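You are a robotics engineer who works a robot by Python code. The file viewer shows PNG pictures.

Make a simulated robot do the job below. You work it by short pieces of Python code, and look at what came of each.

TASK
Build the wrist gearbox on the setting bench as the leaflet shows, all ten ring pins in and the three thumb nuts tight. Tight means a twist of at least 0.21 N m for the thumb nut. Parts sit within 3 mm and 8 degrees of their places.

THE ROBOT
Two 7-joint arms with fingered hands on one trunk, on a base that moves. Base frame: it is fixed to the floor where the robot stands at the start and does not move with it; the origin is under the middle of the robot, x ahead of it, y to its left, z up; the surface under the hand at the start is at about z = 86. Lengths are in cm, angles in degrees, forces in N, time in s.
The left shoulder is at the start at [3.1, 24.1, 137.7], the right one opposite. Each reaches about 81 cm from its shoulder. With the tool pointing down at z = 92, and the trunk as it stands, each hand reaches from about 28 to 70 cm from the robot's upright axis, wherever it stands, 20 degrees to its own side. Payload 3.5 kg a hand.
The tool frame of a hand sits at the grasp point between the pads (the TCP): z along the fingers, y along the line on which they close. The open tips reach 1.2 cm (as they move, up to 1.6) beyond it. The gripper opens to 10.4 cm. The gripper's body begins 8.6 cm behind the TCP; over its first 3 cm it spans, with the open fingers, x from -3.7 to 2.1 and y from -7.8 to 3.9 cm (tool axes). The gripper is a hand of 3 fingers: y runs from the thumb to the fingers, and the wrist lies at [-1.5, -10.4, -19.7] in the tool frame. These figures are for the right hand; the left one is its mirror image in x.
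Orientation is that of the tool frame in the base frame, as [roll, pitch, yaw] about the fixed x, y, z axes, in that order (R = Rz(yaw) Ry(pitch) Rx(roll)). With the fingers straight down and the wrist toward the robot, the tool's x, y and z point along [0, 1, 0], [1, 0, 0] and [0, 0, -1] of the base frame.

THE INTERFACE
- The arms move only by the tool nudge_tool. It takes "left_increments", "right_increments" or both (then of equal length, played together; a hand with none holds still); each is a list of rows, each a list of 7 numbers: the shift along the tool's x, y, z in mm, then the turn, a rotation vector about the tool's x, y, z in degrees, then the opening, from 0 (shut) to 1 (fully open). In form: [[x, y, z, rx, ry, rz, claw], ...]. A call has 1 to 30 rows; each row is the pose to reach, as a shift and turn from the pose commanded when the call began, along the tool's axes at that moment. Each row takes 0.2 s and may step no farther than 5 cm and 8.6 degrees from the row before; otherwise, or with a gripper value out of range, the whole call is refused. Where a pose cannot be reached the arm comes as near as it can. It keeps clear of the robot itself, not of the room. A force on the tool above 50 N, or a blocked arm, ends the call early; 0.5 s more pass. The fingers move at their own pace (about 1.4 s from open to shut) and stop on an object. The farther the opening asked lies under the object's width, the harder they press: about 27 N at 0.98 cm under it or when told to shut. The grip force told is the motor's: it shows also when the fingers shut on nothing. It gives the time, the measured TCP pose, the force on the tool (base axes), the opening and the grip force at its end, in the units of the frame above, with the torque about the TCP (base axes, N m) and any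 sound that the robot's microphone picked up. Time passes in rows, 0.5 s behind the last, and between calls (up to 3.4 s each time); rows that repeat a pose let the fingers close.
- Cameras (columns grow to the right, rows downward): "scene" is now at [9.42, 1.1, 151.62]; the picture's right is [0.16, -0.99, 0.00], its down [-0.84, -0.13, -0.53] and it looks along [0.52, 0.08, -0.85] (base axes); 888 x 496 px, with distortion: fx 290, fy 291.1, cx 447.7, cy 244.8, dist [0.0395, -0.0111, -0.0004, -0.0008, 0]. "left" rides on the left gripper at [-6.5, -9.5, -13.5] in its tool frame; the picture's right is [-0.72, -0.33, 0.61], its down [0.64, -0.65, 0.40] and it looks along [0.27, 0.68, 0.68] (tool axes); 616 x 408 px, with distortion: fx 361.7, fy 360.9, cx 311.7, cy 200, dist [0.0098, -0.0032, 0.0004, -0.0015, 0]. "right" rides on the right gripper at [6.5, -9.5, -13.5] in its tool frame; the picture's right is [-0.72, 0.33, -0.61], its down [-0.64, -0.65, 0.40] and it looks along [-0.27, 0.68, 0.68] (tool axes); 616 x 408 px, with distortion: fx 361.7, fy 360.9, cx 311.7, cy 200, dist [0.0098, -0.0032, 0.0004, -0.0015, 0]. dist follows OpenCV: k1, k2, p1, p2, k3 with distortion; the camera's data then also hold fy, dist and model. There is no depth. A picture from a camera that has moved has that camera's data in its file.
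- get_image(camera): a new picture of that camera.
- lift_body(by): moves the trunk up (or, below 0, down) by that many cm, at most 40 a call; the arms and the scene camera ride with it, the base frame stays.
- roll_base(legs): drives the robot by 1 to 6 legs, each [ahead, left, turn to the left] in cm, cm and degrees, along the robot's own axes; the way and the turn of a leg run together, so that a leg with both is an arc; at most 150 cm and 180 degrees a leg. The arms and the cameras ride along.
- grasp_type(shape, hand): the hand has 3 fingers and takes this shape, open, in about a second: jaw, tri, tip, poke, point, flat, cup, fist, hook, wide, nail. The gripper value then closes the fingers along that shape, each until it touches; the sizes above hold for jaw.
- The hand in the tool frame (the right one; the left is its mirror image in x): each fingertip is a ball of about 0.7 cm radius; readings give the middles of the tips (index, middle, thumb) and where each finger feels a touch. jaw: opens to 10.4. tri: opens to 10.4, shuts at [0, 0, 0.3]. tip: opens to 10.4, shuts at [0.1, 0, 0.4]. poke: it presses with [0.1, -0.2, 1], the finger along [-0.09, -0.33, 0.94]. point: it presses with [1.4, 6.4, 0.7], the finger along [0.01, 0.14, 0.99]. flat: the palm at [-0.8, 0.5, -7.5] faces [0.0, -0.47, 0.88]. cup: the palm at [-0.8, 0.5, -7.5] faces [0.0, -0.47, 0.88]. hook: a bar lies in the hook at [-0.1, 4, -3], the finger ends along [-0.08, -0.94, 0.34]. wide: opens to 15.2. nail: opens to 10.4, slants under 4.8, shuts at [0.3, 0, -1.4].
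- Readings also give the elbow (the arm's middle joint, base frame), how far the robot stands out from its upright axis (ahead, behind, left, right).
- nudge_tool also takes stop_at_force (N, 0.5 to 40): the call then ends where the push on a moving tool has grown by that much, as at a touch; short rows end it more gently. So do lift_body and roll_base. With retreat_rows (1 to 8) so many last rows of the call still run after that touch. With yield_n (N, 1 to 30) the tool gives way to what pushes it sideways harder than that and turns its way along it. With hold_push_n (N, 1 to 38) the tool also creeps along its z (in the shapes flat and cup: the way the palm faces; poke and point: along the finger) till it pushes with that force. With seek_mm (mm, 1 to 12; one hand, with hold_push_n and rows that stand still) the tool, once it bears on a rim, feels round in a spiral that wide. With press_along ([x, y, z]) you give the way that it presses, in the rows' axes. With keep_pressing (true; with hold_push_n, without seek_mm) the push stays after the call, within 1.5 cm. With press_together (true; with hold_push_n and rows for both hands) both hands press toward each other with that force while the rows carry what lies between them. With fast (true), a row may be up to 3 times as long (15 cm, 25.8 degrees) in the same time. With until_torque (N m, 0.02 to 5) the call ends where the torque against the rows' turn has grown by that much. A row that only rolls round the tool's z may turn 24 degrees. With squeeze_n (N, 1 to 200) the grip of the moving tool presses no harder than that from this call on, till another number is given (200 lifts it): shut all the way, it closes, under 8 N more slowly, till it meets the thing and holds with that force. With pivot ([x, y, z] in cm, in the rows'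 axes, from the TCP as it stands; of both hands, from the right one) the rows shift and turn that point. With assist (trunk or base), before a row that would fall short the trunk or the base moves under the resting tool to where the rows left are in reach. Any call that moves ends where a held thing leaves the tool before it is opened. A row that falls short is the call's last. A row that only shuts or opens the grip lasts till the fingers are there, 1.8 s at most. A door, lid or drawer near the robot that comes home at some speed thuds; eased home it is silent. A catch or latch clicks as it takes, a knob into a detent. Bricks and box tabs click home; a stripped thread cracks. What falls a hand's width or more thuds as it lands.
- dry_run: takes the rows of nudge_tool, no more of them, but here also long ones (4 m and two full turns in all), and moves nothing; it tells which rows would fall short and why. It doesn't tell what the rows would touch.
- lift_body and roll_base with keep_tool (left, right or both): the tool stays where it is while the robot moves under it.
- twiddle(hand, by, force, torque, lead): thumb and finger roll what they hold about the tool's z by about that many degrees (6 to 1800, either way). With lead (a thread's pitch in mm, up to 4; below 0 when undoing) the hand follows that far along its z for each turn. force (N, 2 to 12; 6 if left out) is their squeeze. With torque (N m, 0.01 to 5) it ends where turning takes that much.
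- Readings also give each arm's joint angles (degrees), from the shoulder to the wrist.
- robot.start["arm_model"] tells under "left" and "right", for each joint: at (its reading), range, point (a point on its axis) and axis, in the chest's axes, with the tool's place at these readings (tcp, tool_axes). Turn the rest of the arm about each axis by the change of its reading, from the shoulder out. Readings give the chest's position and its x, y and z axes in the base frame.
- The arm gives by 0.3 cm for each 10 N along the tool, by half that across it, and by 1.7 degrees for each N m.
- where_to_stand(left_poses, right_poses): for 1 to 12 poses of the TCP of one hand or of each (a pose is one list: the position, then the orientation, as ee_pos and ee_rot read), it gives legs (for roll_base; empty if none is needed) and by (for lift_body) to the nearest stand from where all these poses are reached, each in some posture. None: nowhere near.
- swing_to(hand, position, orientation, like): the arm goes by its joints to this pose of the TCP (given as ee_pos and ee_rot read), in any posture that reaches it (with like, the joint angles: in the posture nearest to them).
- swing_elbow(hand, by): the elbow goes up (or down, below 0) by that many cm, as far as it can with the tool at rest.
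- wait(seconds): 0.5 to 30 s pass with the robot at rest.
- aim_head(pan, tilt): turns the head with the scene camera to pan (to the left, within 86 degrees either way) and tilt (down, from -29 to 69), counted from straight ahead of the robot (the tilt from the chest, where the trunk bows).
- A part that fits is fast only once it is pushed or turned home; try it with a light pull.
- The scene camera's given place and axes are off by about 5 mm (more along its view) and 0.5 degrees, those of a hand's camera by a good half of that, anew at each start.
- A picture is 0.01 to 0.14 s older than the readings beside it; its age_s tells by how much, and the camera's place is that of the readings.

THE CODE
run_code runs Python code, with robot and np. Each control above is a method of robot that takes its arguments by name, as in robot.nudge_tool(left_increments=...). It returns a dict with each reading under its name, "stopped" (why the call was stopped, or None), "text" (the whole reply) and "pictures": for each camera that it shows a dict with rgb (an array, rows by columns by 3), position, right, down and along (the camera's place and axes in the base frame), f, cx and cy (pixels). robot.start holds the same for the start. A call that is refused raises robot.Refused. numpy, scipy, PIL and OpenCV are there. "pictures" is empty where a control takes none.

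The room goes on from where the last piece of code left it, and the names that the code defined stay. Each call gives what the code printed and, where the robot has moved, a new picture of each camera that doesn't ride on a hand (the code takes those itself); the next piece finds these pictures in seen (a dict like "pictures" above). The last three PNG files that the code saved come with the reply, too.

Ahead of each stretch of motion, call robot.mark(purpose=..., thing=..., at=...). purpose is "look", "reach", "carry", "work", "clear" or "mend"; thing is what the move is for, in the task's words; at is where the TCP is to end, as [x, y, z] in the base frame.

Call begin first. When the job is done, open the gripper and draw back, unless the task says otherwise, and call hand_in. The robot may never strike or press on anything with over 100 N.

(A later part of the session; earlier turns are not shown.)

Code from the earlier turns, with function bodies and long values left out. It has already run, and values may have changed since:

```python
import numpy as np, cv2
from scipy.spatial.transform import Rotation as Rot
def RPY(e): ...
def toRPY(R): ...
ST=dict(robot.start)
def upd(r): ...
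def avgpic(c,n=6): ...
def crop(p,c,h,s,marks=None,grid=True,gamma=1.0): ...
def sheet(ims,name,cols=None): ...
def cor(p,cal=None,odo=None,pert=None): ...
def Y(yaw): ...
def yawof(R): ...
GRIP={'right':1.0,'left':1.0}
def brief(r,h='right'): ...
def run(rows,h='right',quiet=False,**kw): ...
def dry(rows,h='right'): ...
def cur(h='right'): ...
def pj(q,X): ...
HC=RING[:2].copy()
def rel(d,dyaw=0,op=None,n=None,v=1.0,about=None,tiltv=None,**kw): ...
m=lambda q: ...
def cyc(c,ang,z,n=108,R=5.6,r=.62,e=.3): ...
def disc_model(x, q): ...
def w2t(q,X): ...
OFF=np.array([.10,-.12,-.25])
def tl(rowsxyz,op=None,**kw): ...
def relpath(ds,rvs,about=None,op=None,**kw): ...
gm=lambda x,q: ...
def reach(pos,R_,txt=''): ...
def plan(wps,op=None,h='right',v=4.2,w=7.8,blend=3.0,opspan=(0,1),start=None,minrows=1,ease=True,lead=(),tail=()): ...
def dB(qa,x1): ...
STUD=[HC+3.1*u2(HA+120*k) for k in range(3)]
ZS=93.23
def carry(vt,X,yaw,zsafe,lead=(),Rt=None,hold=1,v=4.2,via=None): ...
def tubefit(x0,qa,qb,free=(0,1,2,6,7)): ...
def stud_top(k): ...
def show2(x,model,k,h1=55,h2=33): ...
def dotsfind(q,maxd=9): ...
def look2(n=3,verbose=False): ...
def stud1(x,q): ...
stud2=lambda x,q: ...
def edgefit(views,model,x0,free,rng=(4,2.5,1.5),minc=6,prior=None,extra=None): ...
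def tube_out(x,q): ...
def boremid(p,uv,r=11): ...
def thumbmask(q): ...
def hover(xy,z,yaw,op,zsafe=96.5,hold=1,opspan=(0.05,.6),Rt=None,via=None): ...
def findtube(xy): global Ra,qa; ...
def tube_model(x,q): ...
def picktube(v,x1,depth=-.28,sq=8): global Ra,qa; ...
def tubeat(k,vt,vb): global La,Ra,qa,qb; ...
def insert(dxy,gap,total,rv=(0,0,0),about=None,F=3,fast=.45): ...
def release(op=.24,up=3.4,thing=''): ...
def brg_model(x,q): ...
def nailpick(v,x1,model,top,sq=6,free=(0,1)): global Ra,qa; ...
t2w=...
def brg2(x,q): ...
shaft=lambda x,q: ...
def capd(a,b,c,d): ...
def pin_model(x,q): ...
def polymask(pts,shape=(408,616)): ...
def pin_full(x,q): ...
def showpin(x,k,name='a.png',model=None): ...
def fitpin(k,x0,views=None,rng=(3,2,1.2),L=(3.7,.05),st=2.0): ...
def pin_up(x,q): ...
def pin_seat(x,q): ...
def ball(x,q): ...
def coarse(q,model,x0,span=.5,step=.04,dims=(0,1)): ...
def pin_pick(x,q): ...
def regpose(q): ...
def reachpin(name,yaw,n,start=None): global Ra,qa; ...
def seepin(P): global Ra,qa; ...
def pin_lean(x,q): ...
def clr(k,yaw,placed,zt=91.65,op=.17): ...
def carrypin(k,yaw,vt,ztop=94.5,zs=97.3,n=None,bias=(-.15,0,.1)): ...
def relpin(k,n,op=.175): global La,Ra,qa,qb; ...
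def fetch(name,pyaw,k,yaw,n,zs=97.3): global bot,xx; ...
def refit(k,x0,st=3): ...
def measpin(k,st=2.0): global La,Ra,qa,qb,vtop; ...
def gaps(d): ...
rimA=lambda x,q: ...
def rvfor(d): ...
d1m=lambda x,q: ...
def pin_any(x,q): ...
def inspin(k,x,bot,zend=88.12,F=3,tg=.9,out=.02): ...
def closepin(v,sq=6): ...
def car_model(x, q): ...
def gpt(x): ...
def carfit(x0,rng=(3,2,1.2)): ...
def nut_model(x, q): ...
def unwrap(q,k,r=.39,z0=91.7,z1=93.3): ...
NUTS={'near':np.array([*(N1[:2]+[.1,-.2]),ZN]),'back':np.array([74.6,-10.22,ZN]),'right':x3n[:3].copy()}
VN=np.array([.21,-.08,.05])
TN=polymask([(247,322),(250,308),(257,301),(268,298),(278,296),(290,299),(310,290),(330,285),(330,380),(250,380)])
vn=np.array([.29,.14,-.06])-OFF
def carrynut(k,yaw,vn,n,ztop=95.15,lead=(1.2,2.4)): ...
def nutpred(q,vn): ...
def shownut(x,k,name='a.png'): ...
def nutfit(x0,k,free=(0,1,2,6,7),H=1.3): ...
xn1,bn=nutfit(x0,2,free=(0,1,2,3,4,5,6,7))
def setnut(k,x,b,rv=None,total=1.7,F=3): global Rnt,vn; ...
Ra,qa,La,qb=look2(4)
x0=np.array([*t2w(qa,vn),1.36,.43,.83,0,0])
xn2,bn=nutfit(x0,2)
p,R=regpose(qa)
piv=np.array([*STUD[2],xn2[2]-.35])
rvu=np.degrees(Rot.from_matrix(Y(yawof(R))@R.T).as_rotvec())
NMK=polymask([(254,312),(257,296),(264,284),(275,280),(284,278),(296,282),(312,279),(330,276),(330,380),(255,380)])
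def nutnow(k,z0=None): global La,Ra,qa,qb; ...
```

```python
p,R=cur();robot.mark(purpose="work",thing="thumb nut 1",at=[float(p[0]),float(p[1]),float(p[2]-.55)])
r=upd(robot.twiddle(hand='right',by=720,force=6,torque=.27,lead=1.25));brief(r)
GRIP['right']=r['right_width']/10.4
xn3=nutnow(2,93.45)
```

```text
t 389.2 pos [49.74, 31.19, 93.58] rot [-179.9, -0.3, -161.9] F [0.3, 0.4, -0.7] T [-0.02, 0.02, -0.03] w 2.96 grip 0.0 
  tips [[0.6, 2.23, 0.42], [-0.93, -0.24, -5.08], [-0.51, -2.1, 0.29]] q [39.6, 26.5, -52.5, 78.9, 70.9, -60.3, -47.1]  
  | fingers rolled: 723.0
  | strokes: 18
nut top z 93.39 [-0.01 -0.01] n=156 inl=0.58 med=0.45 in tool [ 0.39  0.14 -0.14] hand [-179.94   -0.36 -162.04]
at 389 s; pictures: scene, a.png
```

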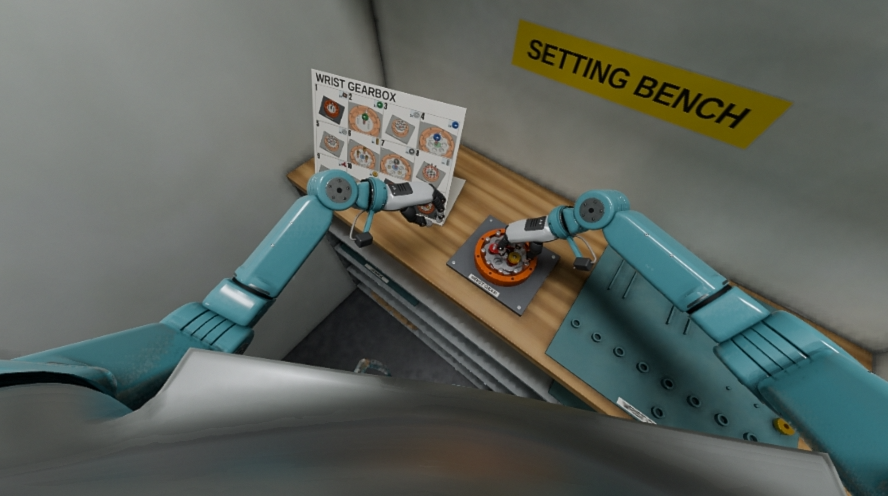

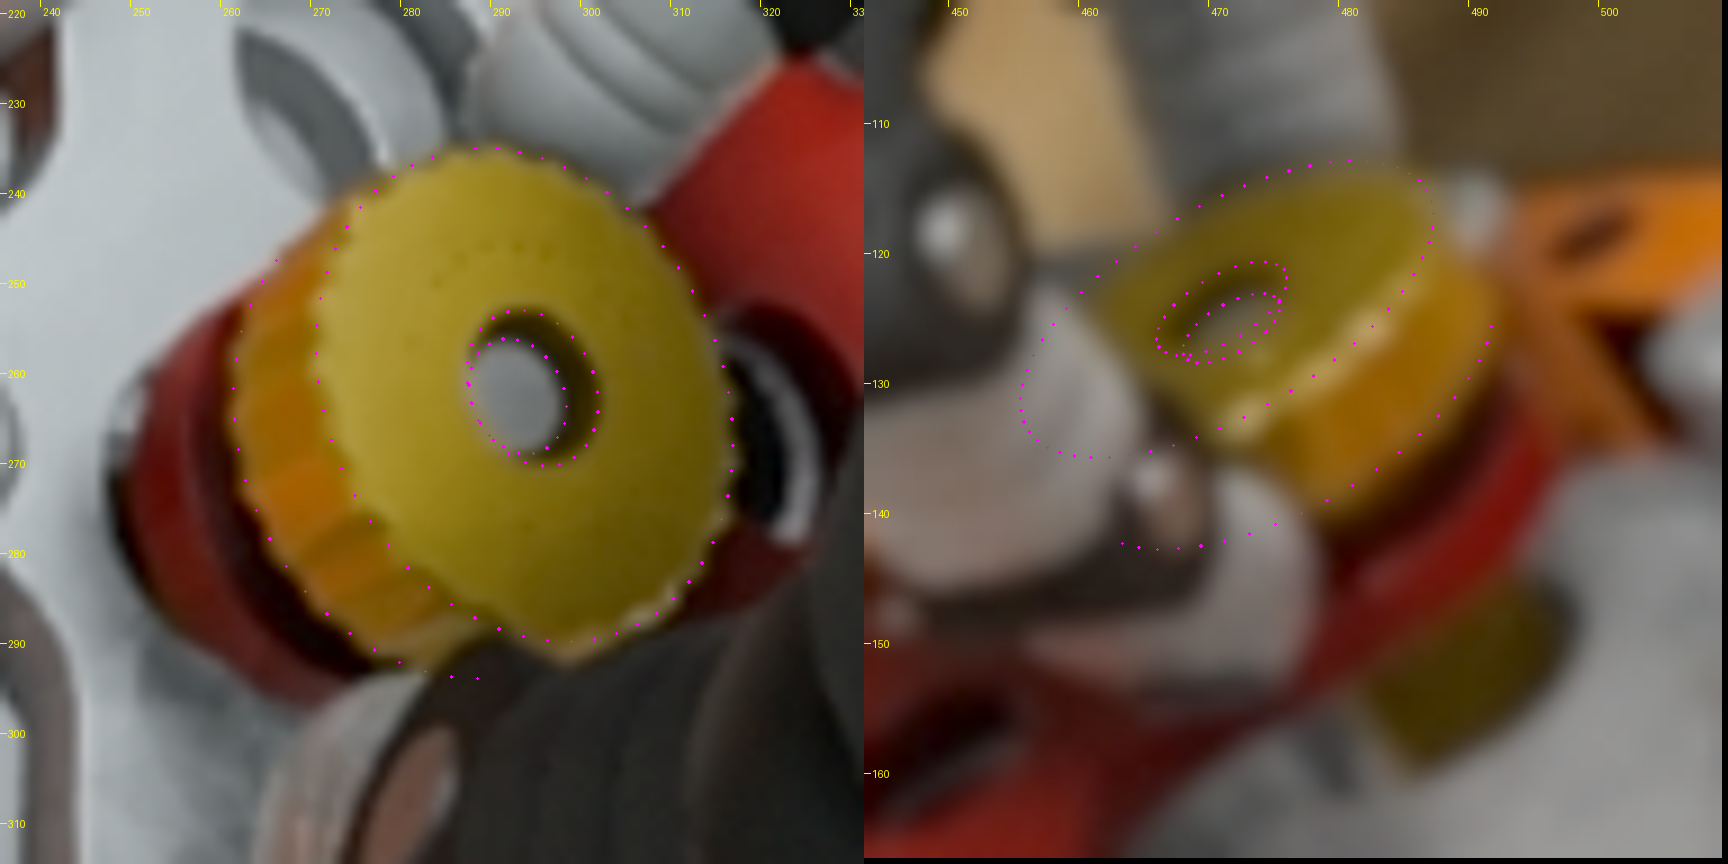

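```python
p,R=cur()
robot.mark(purpose="work",thing="thumb nut",at=[float(p[0]),float(p[1]),float(p[2]-.3)])
r=robot.twiddle(hand='right',by=1200,force=6,torque=.27,lead=1.25)
upd(r);print(r['text'][:1500]);GRIP['right']=ST['right_width']/10.4
x=nutnow(2,93.1)
```

```text
time: 453.6
left_ee_pos: [41.69, 49.08, 100.91]
left_ee_rot: [158.6, 3.0, 64.0]
left_ft_force: [-0.6, 0.4, -0.7]
left_mean force: [-0.08, -0.18, 0.07]
left_torque: [0.01, -0.01, 0.01]
left_width: 0.88
left_finger_force: 0.0
left_shape: jaw
left_fingertips: [[-0.61, 1.02, 0.41], [1.12, 1.11, 0.41], [0.0, -1.31, 0.28]]
left_joint angles: [19.4, 22.9, -21.9, 95.2, 64.7, -56.0, -39.7]
left_elbow: [0.02, 53.48, 111.64]
right_ee_pos: [49.3, 30.4, 93.46]
right_ee_rot: [179.6, -0.6, 87.5]
right_ft_force: [0.2, -0.3, 0.4]
right_mean force: [-0.72, -1.34, 0.15]
right_torque: [0.0, -0.01, -0.01]
right_width: 3.24
right_finger_force: 0.0
right_shape: tip
right_fingertips: [[0.02, 2.29, 0.41], [-0.75, -0.28, -4.67], [0.02, -2.44, 0.33]]
right_joint angles: [13.7, -3.5, -32.3, 92.7, -30.1, -87.5, 62.9]
right_elbow: [26.06, 4.22, 109.05]
trunk travel left (down, up): [-47.2, 28.3]
robot x, y, heading: [5.81, 16.24, 30.5]
stands out: [51.7, 24.0, 41.8, 30.0]
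chest position: [6.66, 16.73, 137.74]
chest axes: [[0.86, 0.5093, -0.0311], [-0.5096, 0.8604, 0.0], [0.0268, 0.0159, 0.9995]]
head pan, tilt: [9.0, 58.1]
fingers rolled: 702.0
strokes: 16
nut top z 93.11 [ 0.03 -0.02] n=187 inl=0.63 med=0.35 in tool [1.04 0.25 0.02] hand [179.56  -0.73  87.47]
at 454 s; pictures: scene, a.png
```

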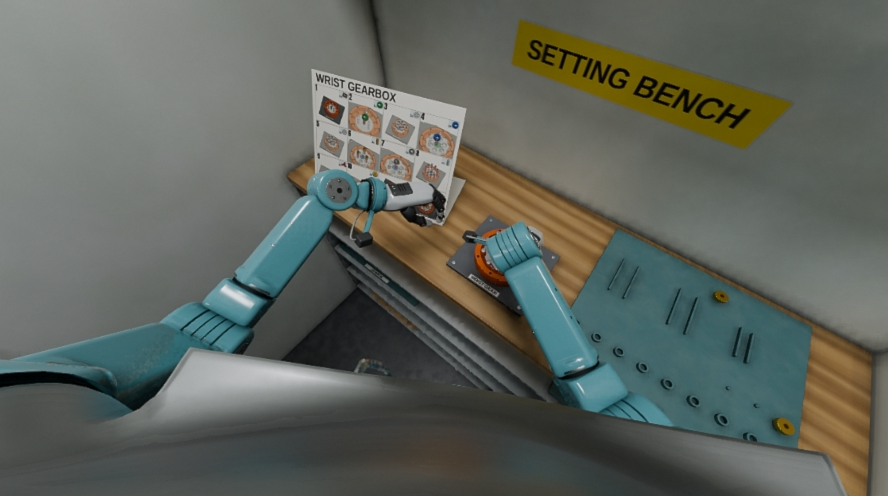

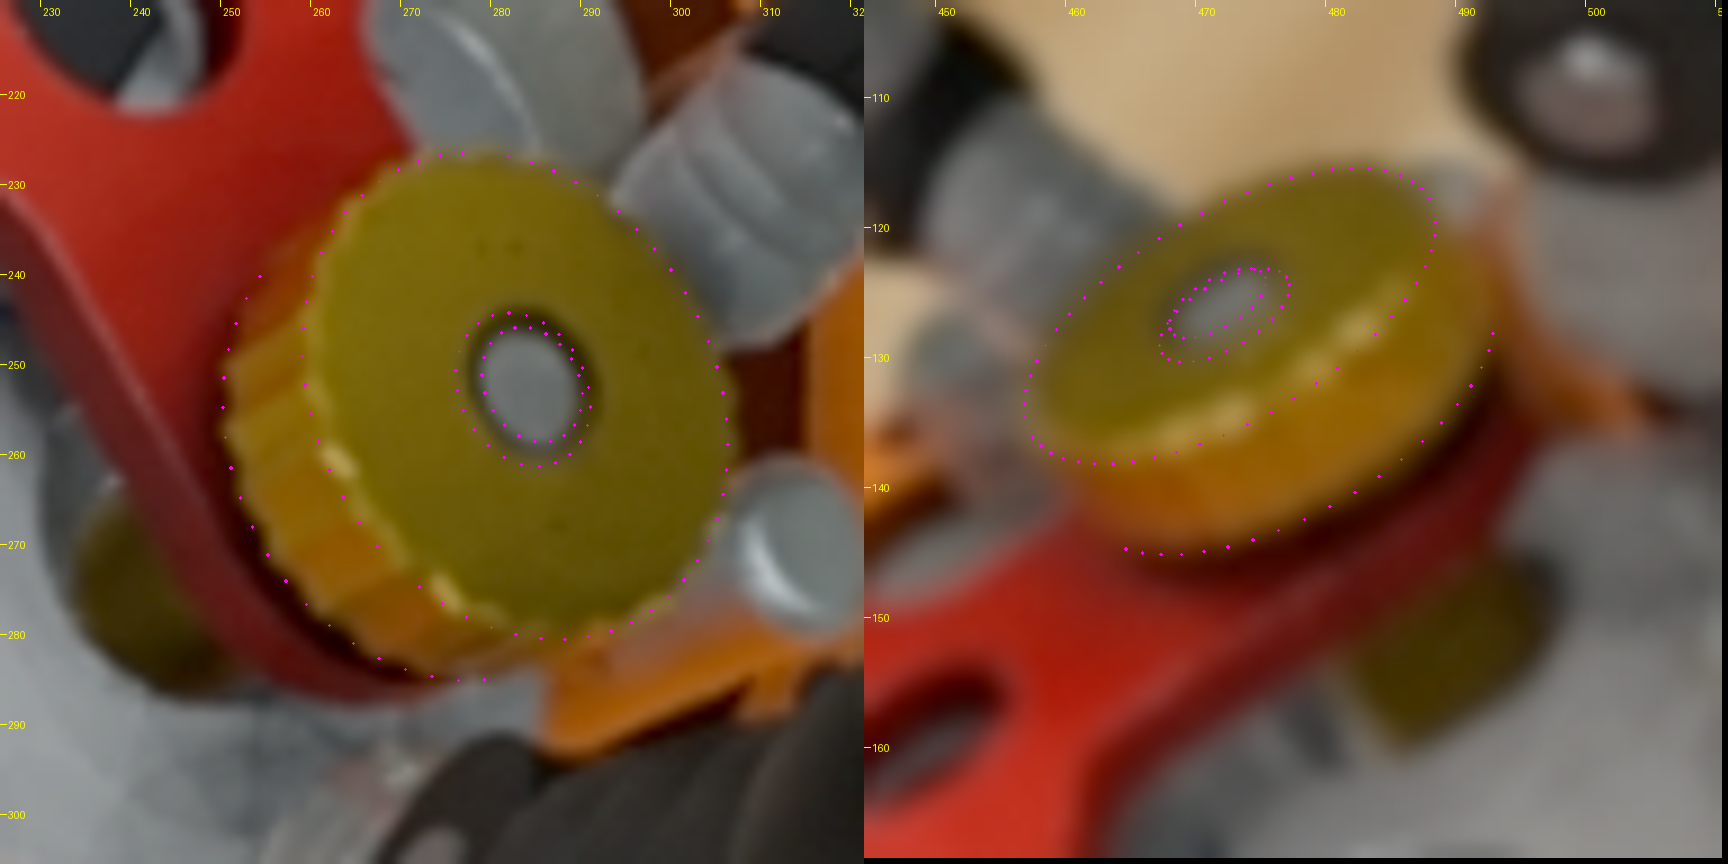

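```python
print(len(r['text']));print(repr(r['text']))
print(Ra['rgb'].shape)
from PIL import Image
Image.fromarray(np.hstack([Ra['rgb'],La['rgb']])).resize((1848,612),Image.LANCZOS).save('b.png')
```

```text
1144
'time: 453.6\nleft_ee_pos: [41.69, 49.08, 100.91]\nleft_ee_rot: [158.6, 3.0, 64.0]\nleft_ft_force: [-0.6, 0.4, -0.7]\nleft_mean force: [-0.08, -0.18, 0.07]\nleft_torque: [0.01, -0.01, 0.01]\nleft_width: 0.88\nleft_finger_force: 0.0\nleft_shape: jaw\nleft_fingertips: [[-0.61, 1.02, 0.41], [1.12, 1.11, 0.41], [0.0, -1.31, 0.28]]\nleft_joint angles: [19.4, 22.9, -21.9, 95.2, 64.7, -56.0, -39.7]\nleft_elbow: [0.02, 53.48, 111.64]\nright_ee_pos: [49.3, 30.4, 93.46]\nright_ee_rot: [179.6, -0.6, 87.5]\nright_ft_force: [0.2, -0.3, 0.4]\nright_mean force: [-0.72, -1.34, 0.15]\nright_torque: [0.0, -0.01, -0.01]\nright_width: 3.24\nright_finger_force: 0.0\nright_shape: tip\nright_fingertips: [[0.02, 2.29, 0.41], [-0.75, -0.28, -4.67], [0.02, -2.44, 0.33]]\nright_joint angles: [13.7, -3.5, -32.3, 92.7, -30.1, -87.5, 62.9]\nright_elbow: [26.06, 4.22, 109.05]\ntrunk travel left (down, up): [-47.2, 28.3]\nrobot x, y, heading: [5.81, 16.24, 30.5]\nstands out: [51.7, 24.0, 41.8, 30.0]\nchest position: [6.66, 16.73, 137.74]\nchest axes: [[0.86, 0.5093, -0.0311], [-0.5096, 0.8604, 0.0], [0.0268, 0.0159, 0.9995]]\nhead pan, tilt: [9.0, 58.1]\nfingers rolled: 702.0\nstrokes: 16'
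(408, 616, 3)
at 454 s; pictures: b.png
```

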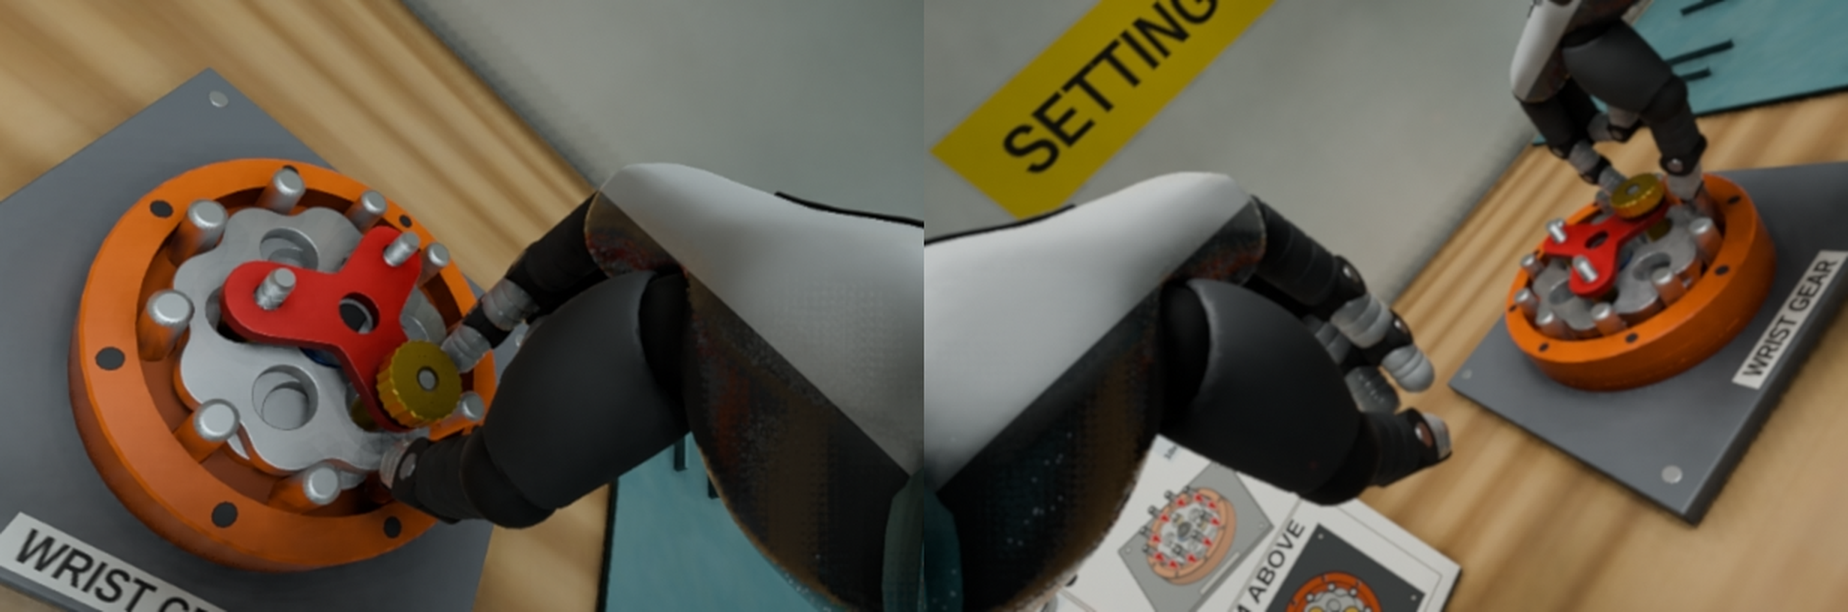

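```python
p,R=cur()
vt=w2t(qa,np.array([*STUD[2],93.11]))+OFF
d=np.array([vt[0]-.21,vt[1]+.1,0]);print(d)
g=GRIP['right']
t=dry([[d[0]*10,d[1]*10,0,0,0,0,g]]+[[d[0]*10,d[1]*10,0,0,0,a,g] for a in (10,20,30,45)])
robot.mark(purpose="work",thing="thumb nut",at=[float(v) for v in p+R@d])
r=run([[d[0]*3,d[1]*5,0,0,0,0,g],[d[0]*7,d[1]*9,0,0,0,0,g],[d[0]*10,d[1]*10,0,0,0,0,g],[d[0]*10,d[1]*10,0,0,0,0,g]],stop_at_force=4)
x=nutnow(2,93.1)
print(ST['right_fingertips'])
```

```text
[0.85 0.32 0.  ]
5 rows; every row is in reach
right fingertips at the last pose, as now bent (base frame): [[51.2, 29.5, 93.1], [48.8, 30.9, 98.2], [48.0, 33.0, 93.2]]
t 454.8 pos [49.61, 31.32, 93.54] rot [179.5, -0.5, 87.4] F [0.8, -0.1, 0.1] T [0.05, 0.02, 0.03] w 3.24 grip 0.0 
  tips [[0.02, 2.29, 0.41], [-0.82, -0.28, -4.7], [0.02, -2.44, 0.33]] q [17.4, -1.0, -36.5, 90.6, -26.2, -89.2, 67.1]  
  | right joints allow a turn about the tool's z of: [10.0, -180.0]
nut top z 93.13 [-0.01 -0.05] n=150 inl=0.57 med=0.42 in tool [ 0.19 -0.12 -0.  ] hand [179.51  -0.67  87.45]
[[0.02, 2.29, 0.41], [-0.82, -0.28, -4.7], [0.02, -2.44, 0.33]]
at 455 s; pictures: scene, a.png
```

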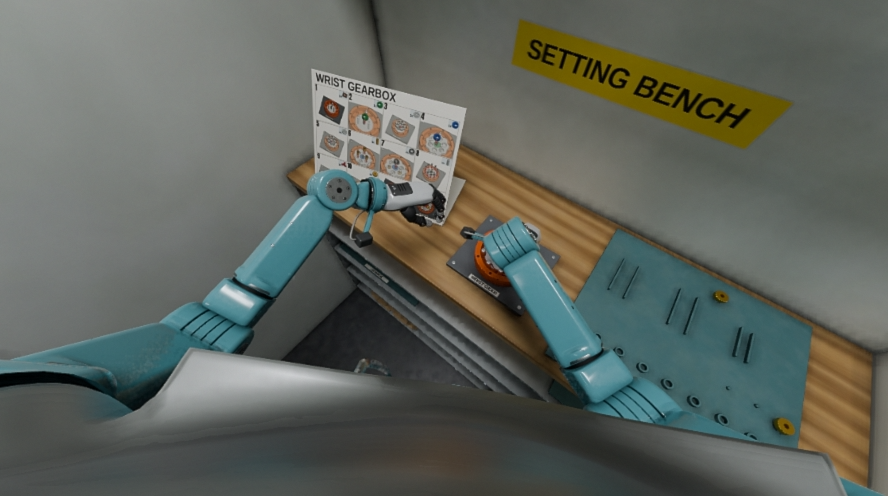

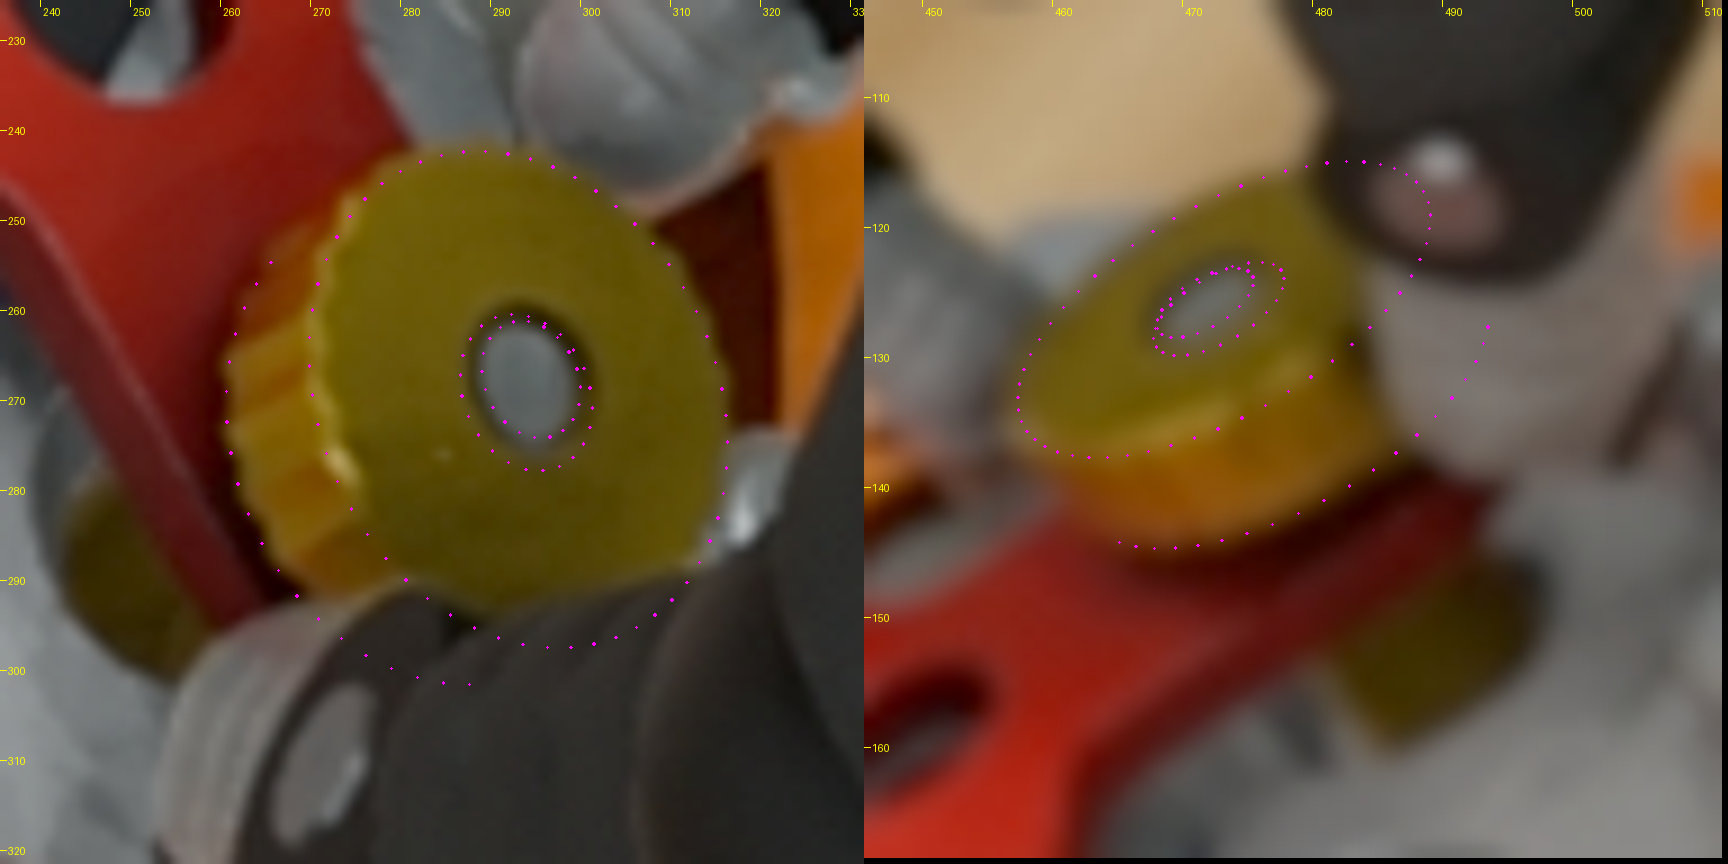

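```python
def tq(n=6):
    T=[];F=[]
    for i in range(n):
        r_=robot.get_image(camera='right')
        if 'right_torque' not in r_: return None
        T.append(r_['right_torque']);F.append(r_['right_ft_force'])
    return np.mean(T,0),np.mean(F,0)
r=run([[0,0,0,0,0,0,0],[0,0,0,0,0,0,0]],squeeze_n=20)
print(ST.get('right_touch'),tq())
x=nutnow(2,93.1)
```

```text
t 456.3 pos [49.61, 31.33, 93.5] rot [179.5, -0.5, 87.4] F [0.5, 0.2, 0.1] T [-0.01, 0.05, 0.01] w 2.03 grip 20.2 
  tips [[0.04, 1.63, 0.41], [-0.8, -0.28, -5.47], [0.0, -2.0, 0.3]] q [17.4, -1.1, -36.5, 90.5, -26.2, -89.1, 67.1]  
  | right_mean force: [0.03, 0.24, 0.09]
  | right_touch: [[0.0, 1.21, 0.32], -, [0.03, -1.51, 0.29]]
  | right joints allow a turn about the tool's z of: [10.0, -180.0]
[[0.0, 1.21, 0.32], None, [0.03, -1.51, 0.29]] None
nut top z 93.13 [-0.03 -0.05] n=146 inl=0.54 med=0.48 in tool [ 0.17 -0.15 -0.04] hand [179.53  -0.66  87.46]
at 456 s; pictures: scene, a.png
```

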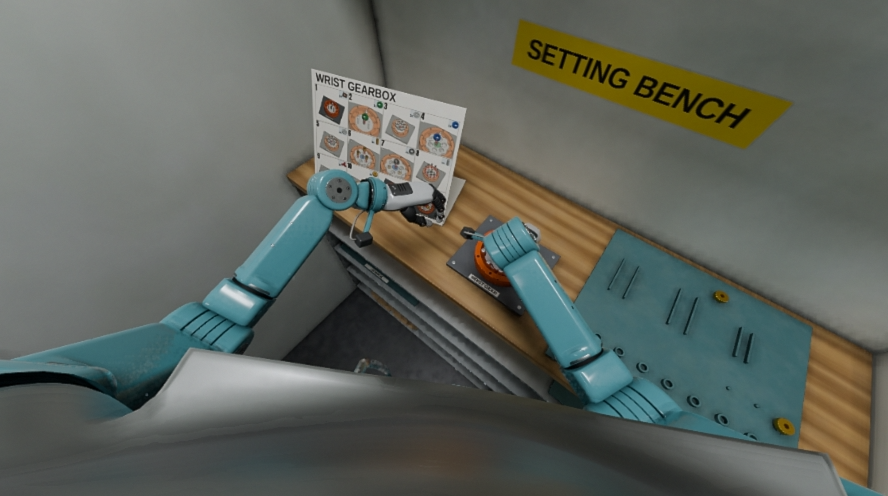

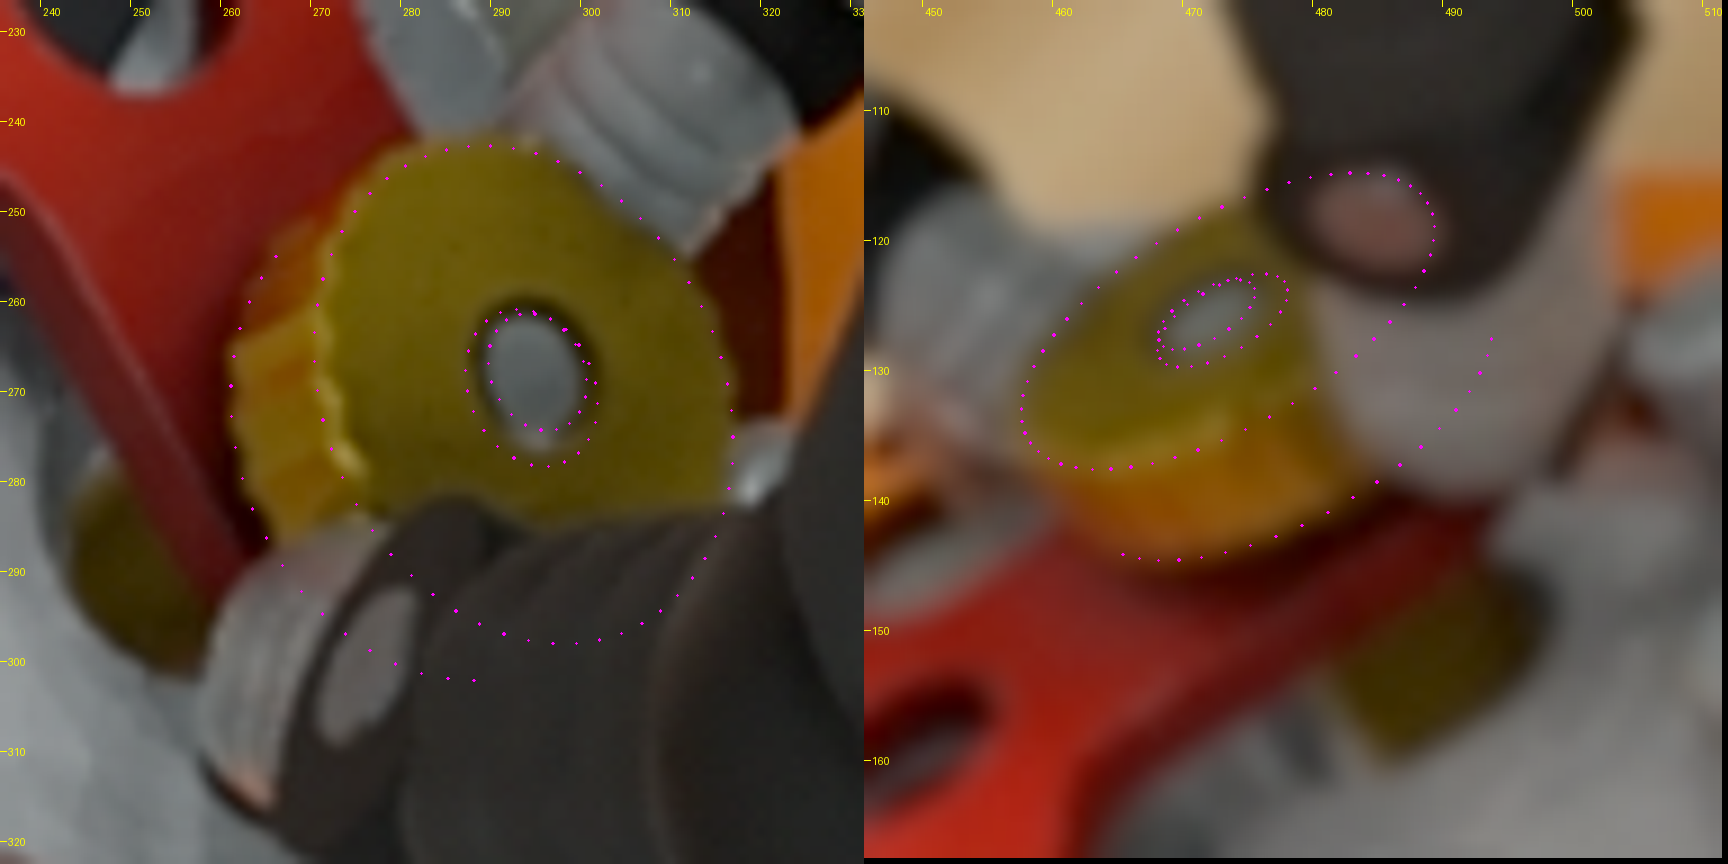

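```python
def pinchc():
    t=ST['right_touch'];c=(np.array(t[0])+np.array(t[2]))/2;return [float(v) for v in c]
pv=pinchc();print(pv)
rows=[[0,0,0,0,0,1.2*(i+1),0] for i in range(30)]
r=run(rows,until_torque=.26,pivot=pv)
print(r['stopped'],r.get('right_touch'))
```

```text
[0.015, -0.15000000000000002, 0.305]
t 465.9 pos [50.41, 31.39, 93.51] rot [179.8, -1.3, 51.4] F [16.7, 4.8, -0.5] T [-0.03, -0.03, 0.02] w 0.97 grip 20.0 
  tips [[0.1, 0.89, 0.23], [-0.74, -0.25, -5.93], [1.19, 0.12, -0.31]] q [35.7, -1.6, -52.1, 71.6, -9.8, -109.7, 111.5]  
  | right_touch: [[-0.01, 0.5, 0.32], -, [0.68, -0.52, 0.17]]
  | right joints allow a turn about the tool's z of: [60.0, -220.0]
None [[-0.01, 0.5, 0.32], None, [0.68, -0.52, 0.17]]
at 466 s; pictures: scene
```

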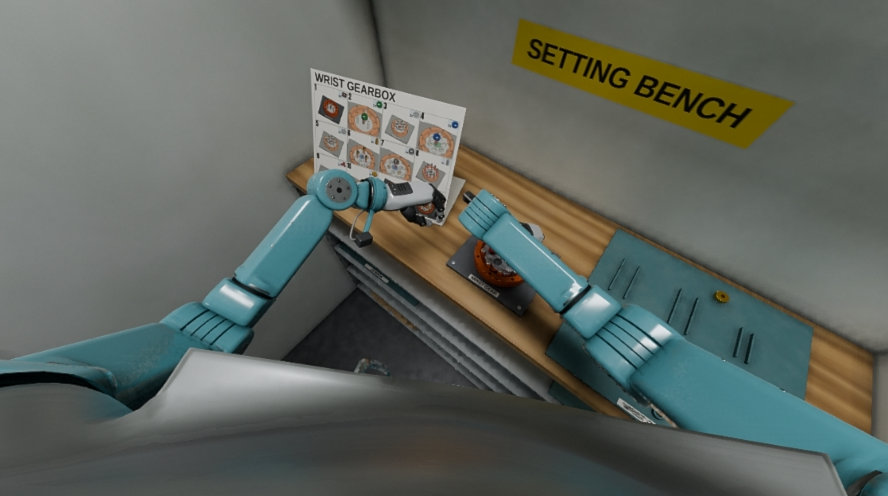

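```python
Ra,qa,La,qb=look2(2,True)
sheet([crop(Ra,pj(qa,np.array([*STUD[2],92.6]))[0],110,4,gamma=.7),crop(La,pj(qb,np.array([*HC,91.6]))[0],80,5.5,gamma=.7)],'a.png')
print(w2t(qa,np.array([*STUD[2],93.12]))+OFF)
```

```text
reg right dots [0, 1, 2, 3, 5] edges 269 d [ 0.01 -0.03  0.11 -0.03  0.16 -0.08] dot rms 0.07
reg left dots [] edges 346 d [ 0.03 -0.01  0.04  0.02  0.04 -0.  ] dot rms -1.00
Traceback (most recent call last):
  File "code190", line 2, in <module>
    sheet([crop(Ra,pj(qa,np.array([*STUD[2],92.6]))[0],110,4,gamma=.7),crop(La,pj(qb,np.array([*HC,91.6]))[0],80,5.5,gamma=.7)],'a.png')
                                                                       ~~~~^^^^^^^^^^^^^^^^^^^^^^^^^^^^^^^^^^^^^^^^^^^^^^^^^^^
  File "code9", line 7, in crop
    im=Image.fromarray(a).crop((x0,y0,x0+2*h,y0+2*h)).resize((2*h*s,2*h*s),Image.BICUBIC)
TypeError: 'float' object cannot be interpreted as an integer
at 466 s; pictures: none, as the robot has not moved
```

```python
sheet([crop(Ra,pj(qa,np.array([*STUD[2],92.6]))[0],110,4,gamma=.7),crop(La,pj(qb,np.array([*HC,91.6]))[0],75,6,gamma=.7)],'a.png')
print(w2t(qa,np.array([*STUD[2],93.12]))+OFF)
```

```text
[-0.49 -0.59  0.07]
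at 466 s; pictures: a.png
```

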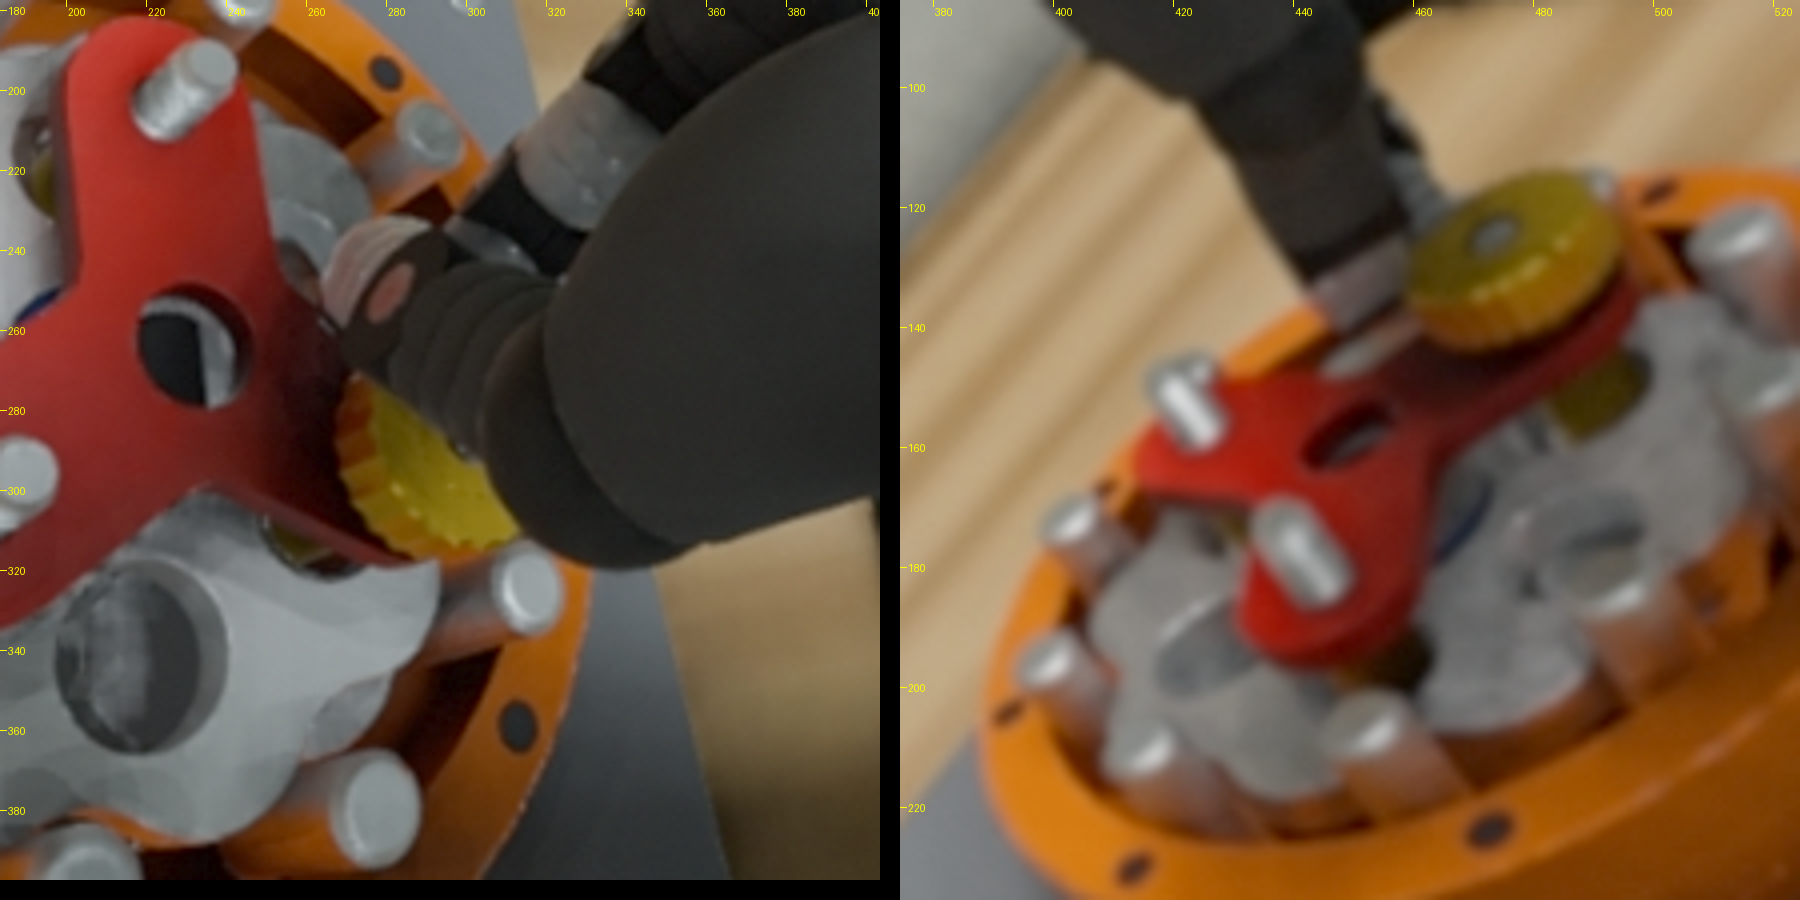

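```python
p,R=cur()
robot.mark(purpose="mend",thing="thumb nut",at=[float(p[0]+.3),float(p[1]),float(p[2]+2.6)])
rows=[[*map(float,R.T@np.array(d)*10),0,0,0,o] for d,o in [([.15,.04,.25],.13),([.3,.08,.8],.13),([.3,.08,1.6],.2),([.3,.08,2.6],.39)]]
r=run(rows,squeeze_n=7)
Ra,qa,La,qb=look2(3,True)
sheet([crop(Ra,pj(qa,np.array([*HC,91.6]))[0],150,3,gamma=.7),crop(La,pj(qb,np.array([*HC,91.6]))[0],75,6,gamma=.7)],'a.png')
for nm,yaw in (('right',90),('back',90),('back',80)):
    reach([NUTS[nm][0],NUTS[nm][1],88.1],yaw,nm)
for k,yaw in ((0,181),(1,121),(1,150),(1,180)):
    reach([*STUD[k],93.6],yaw,'stud %d yaw %d'%(k,yaw))
```

```text
t 467.2 pos [50.05, 31.2, 96.07] rot [179.9, -0.7, 51.3] F [0.2, 0.3, 0.3] T [0.0, 0.01, 0.0] w 3.75 grip 0.0 
  tips [[-0.06, 2.68, 0.42], [-0.93, -0.41, -4.8], [-0.08, -2.88, 0.23]] q [36.4, -1.1, -51.3, 76.0, -9.4, -114.4, 109.3]  
  | right joints allow a turn about the tool's z of: [10.0, -220.0]
reg right dots [0, 1, 2, 3] edges 305 d [ 0.02 -0.04  0.04  0.08  0.12 -0.02] dot rms 0.08
reg left dots [] edges 366 d [ 0.    0.01  0.01 -0.01  0.01 -0.01] dot rms -1.00
right [np.float64(53.93512005820724), np.float64(-25.388214314624328), 88.1] every row is in reach
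back [np.float64(74.6), np.float64(-10.22), 88.1] every row is in reach
back [np.float64(74.6), np.float64(-10.22), 88.1] every row is in reach
stud 0 yaw 181 [np.float64(54.24513437135421), np.float64(34.20209144867113), 93.6] every row is in reach
stud 1 yaw 121 [np.float64(49.54671862519539), np.float64(36.80110846982487), 93.6] every row is in reach
stud 1 yaw 150 [np.float64(49.54671862519539), np.float64(36.80110846982487), 93.6] every row is in reach
stud 1 yaw 180 [np.float64(49.54671862519539), np.float64(36.80110846982487), 93.6] every row is in reach
at 467 s; pictures: scene, a.png
```

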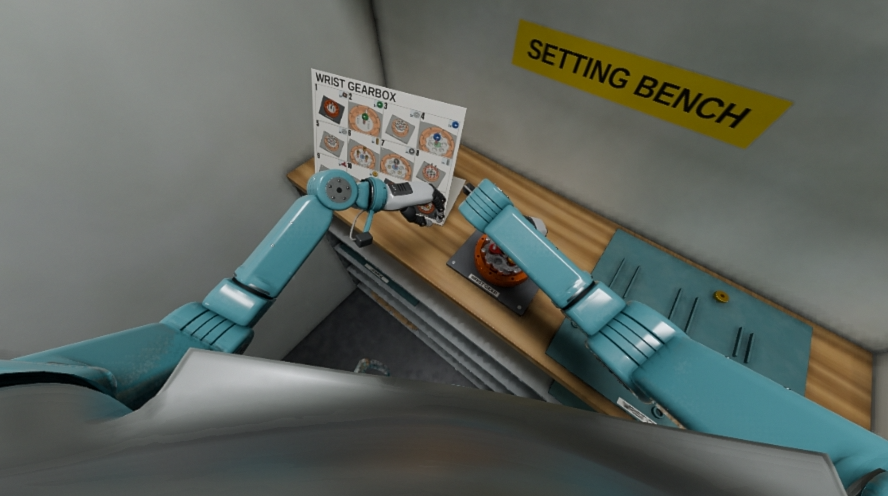

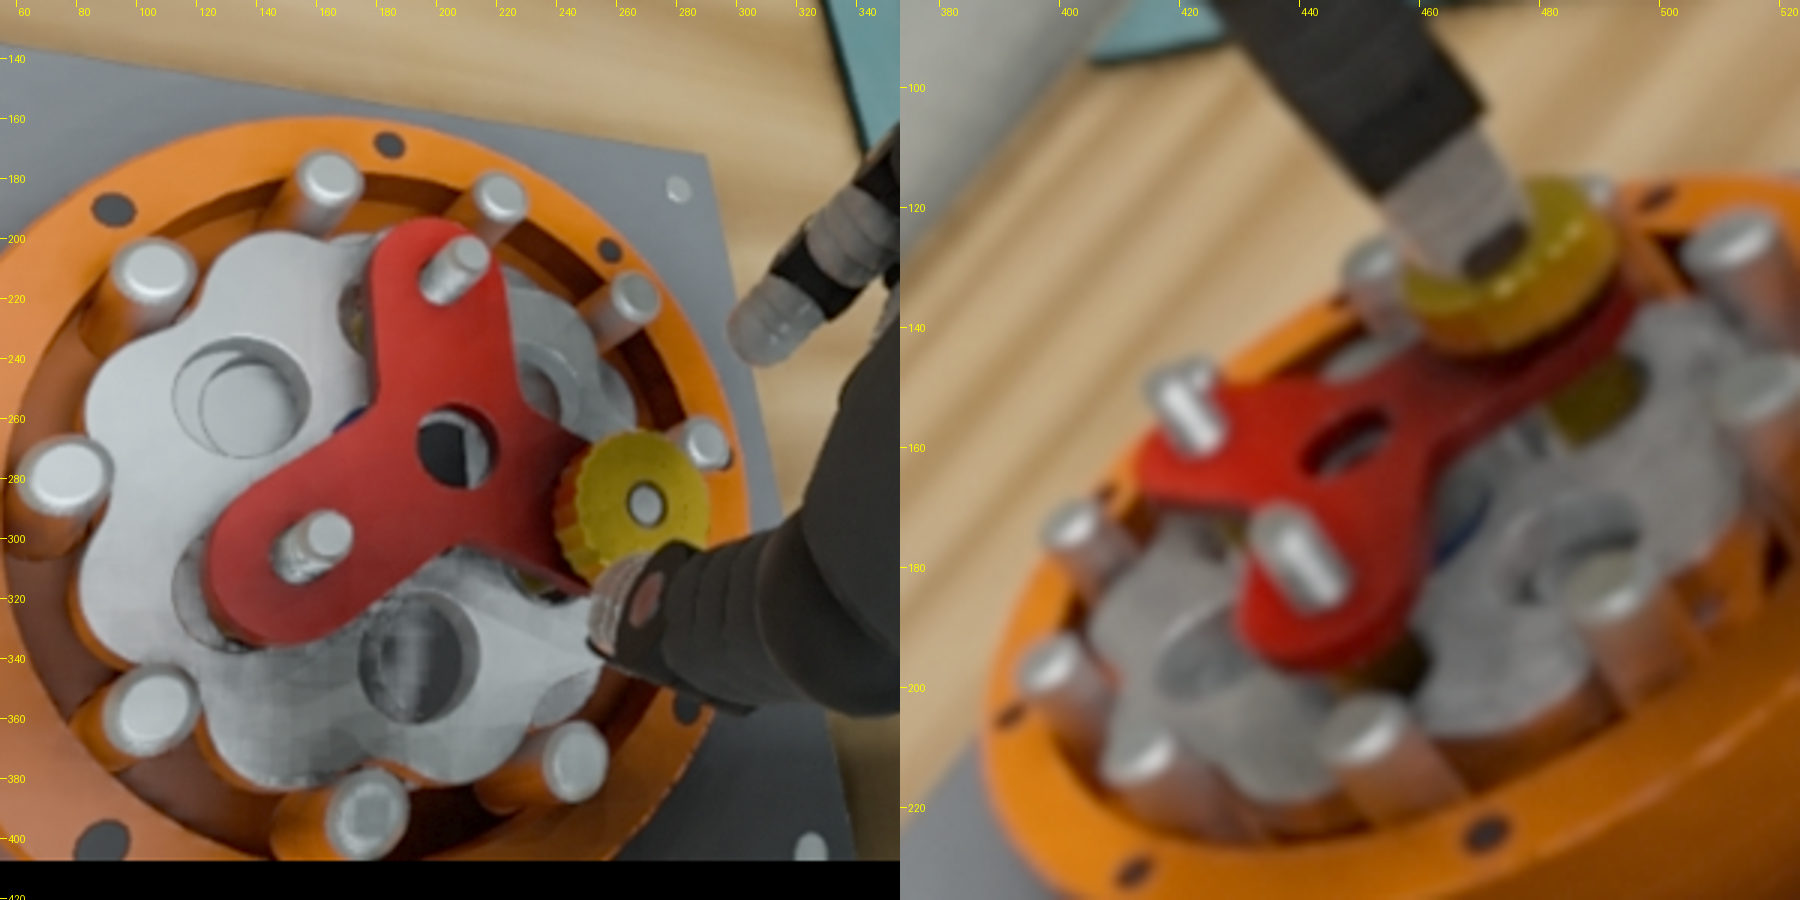

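```python
def gonut(nm,yaw,go=False):
    p,R=cur();Rt=Y(yaw);tg=NUTS[nm]-Rt@(VN-OFF);hv=tg+[0,0,2.4]
    d=hv[:2]-p[:2];d/=np.linalg.norm(d);dy=((yaw-yawof(R)+180)%360-180)
    wp=[]
    if p[2]<95: wp.append(((p[0],p[1],95.8),R))
    wp+=[((*(p[:2]+d*7),97),RPY([0,0,dy*.2])@R),((*(hv[:2]-d*5),93.5),RPY([0,0,-dy*.05])@Rt),(hv,Rt)]
    rows=plan(wp,op=.39,lead=(1.2,2.4),tail=(2.2,1.1,.4),blend=2.5,v=4.2,w=7.5);rows+=[rows[-1]]
    print(tg,len(rows));t=dry(rows)
    if go and 'would fall short' not in t:
        robot.mark(purpose="reach",thing="thumb nut",at=[float(v) for v in tg]);run(rows)
    return tg
tg=gonut('back',88)
```

```text
[ 74.56 -10.33  88.15] 17
17 rows; every row is in reach
right fingertips at the last pose, as now bent (base frame): [[77.3, -10.5, 90.3], [74.1, -11.3, 95.5], [71.7, -10.4, 90.4]]
at 467 s; pictures: scene
```

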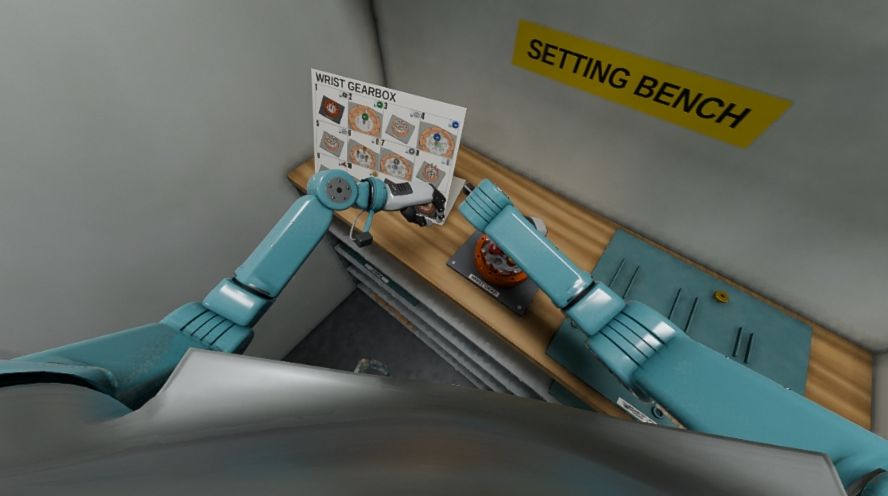

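```python
tg=gonut('back',88,True)
def nutmat(nm,mask,z=None):
    global Ra,qa
    Ra=avgpic('right',4);qa=cor(Ra);qa['mask']=mask
    best=None
    for dx in (-.25,0,.25):
      for dy in (-.25,0,.25):
        x0=[NUTS[nm][0]+dx,NUTS[nm][1]+dy,NUTS[nm][2],1.37,.43,.83,0,0]
        x,inf=edgefit([qa],nut_model,x0,[0,1],rng=(4,2.5,1.5),minc=4)
        s=float(inf.split('inl=')[1][:4])*int(inf.split()[0][2:])
        if best is None or s>best[0]: best=(s,x,inf)
    s,x,inf=best;x2,inf2=edgefit([qa],nut_model,x,[0,1,2],rng=(2.5,1.5),minc=4)
    print(x,inf,'tool',w2t(qa,x[:3])+OFF);print(x2,inf2,'tool',w2t(qa,x2[:3])+OFF)
    sheet([crop(Ra,pj(qa,x[:3]-[0,0,.4])[0],48,9,pj(qa,nut_model(x,qa)[0]),gamma=.7),crop(Ra,[308,204],204,2,gamma=.7)],'a.png');return x,x2
x,x2=nutmat('back',TN)
```

```text
[ 74.56 -10.33  88.15] 17
17 rows; every row is in reach
right fingertips at the last pose, as now bent (base frame): [[77.3, -10.5, 90.3], [74.1, -11.3, 95.5], [71.7, -10.4, 90.4]]
t 471.0 pos [74.55, -10.42, 90.55] rot [-179.8, -0.1, 88.1] F [-0.2, -0.4, 0.0] T [-0.03, 0.01, -0.01] w 3.86 grip 0.0 
  tips [[-0.06, 2.68, 0.42], [-0.89, -0.41, -4.64], [0.01, -2.78, 0.34]] q [22.1, 58.4, -36.7, 64.7, 39.5, -36.7, 45.3]  
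  | right joints allow a turn about the tool's z of: [80.0, -10.0]
[ 74.68 -10.45  87.85   1.37   0.43   0.83   0.     0.  ] n=81 inl=0.64 med=0.33 tool [ 0.11 -0.06  2.57]
[ 74.72 -10.47  87.78   1.37   0.43   0.83   0.     0.  ] n=81 inl=0.60 med=0.37 tool [ 0.08 -0.02  2.64]
at 471 s; pictures: scene, a.png
```

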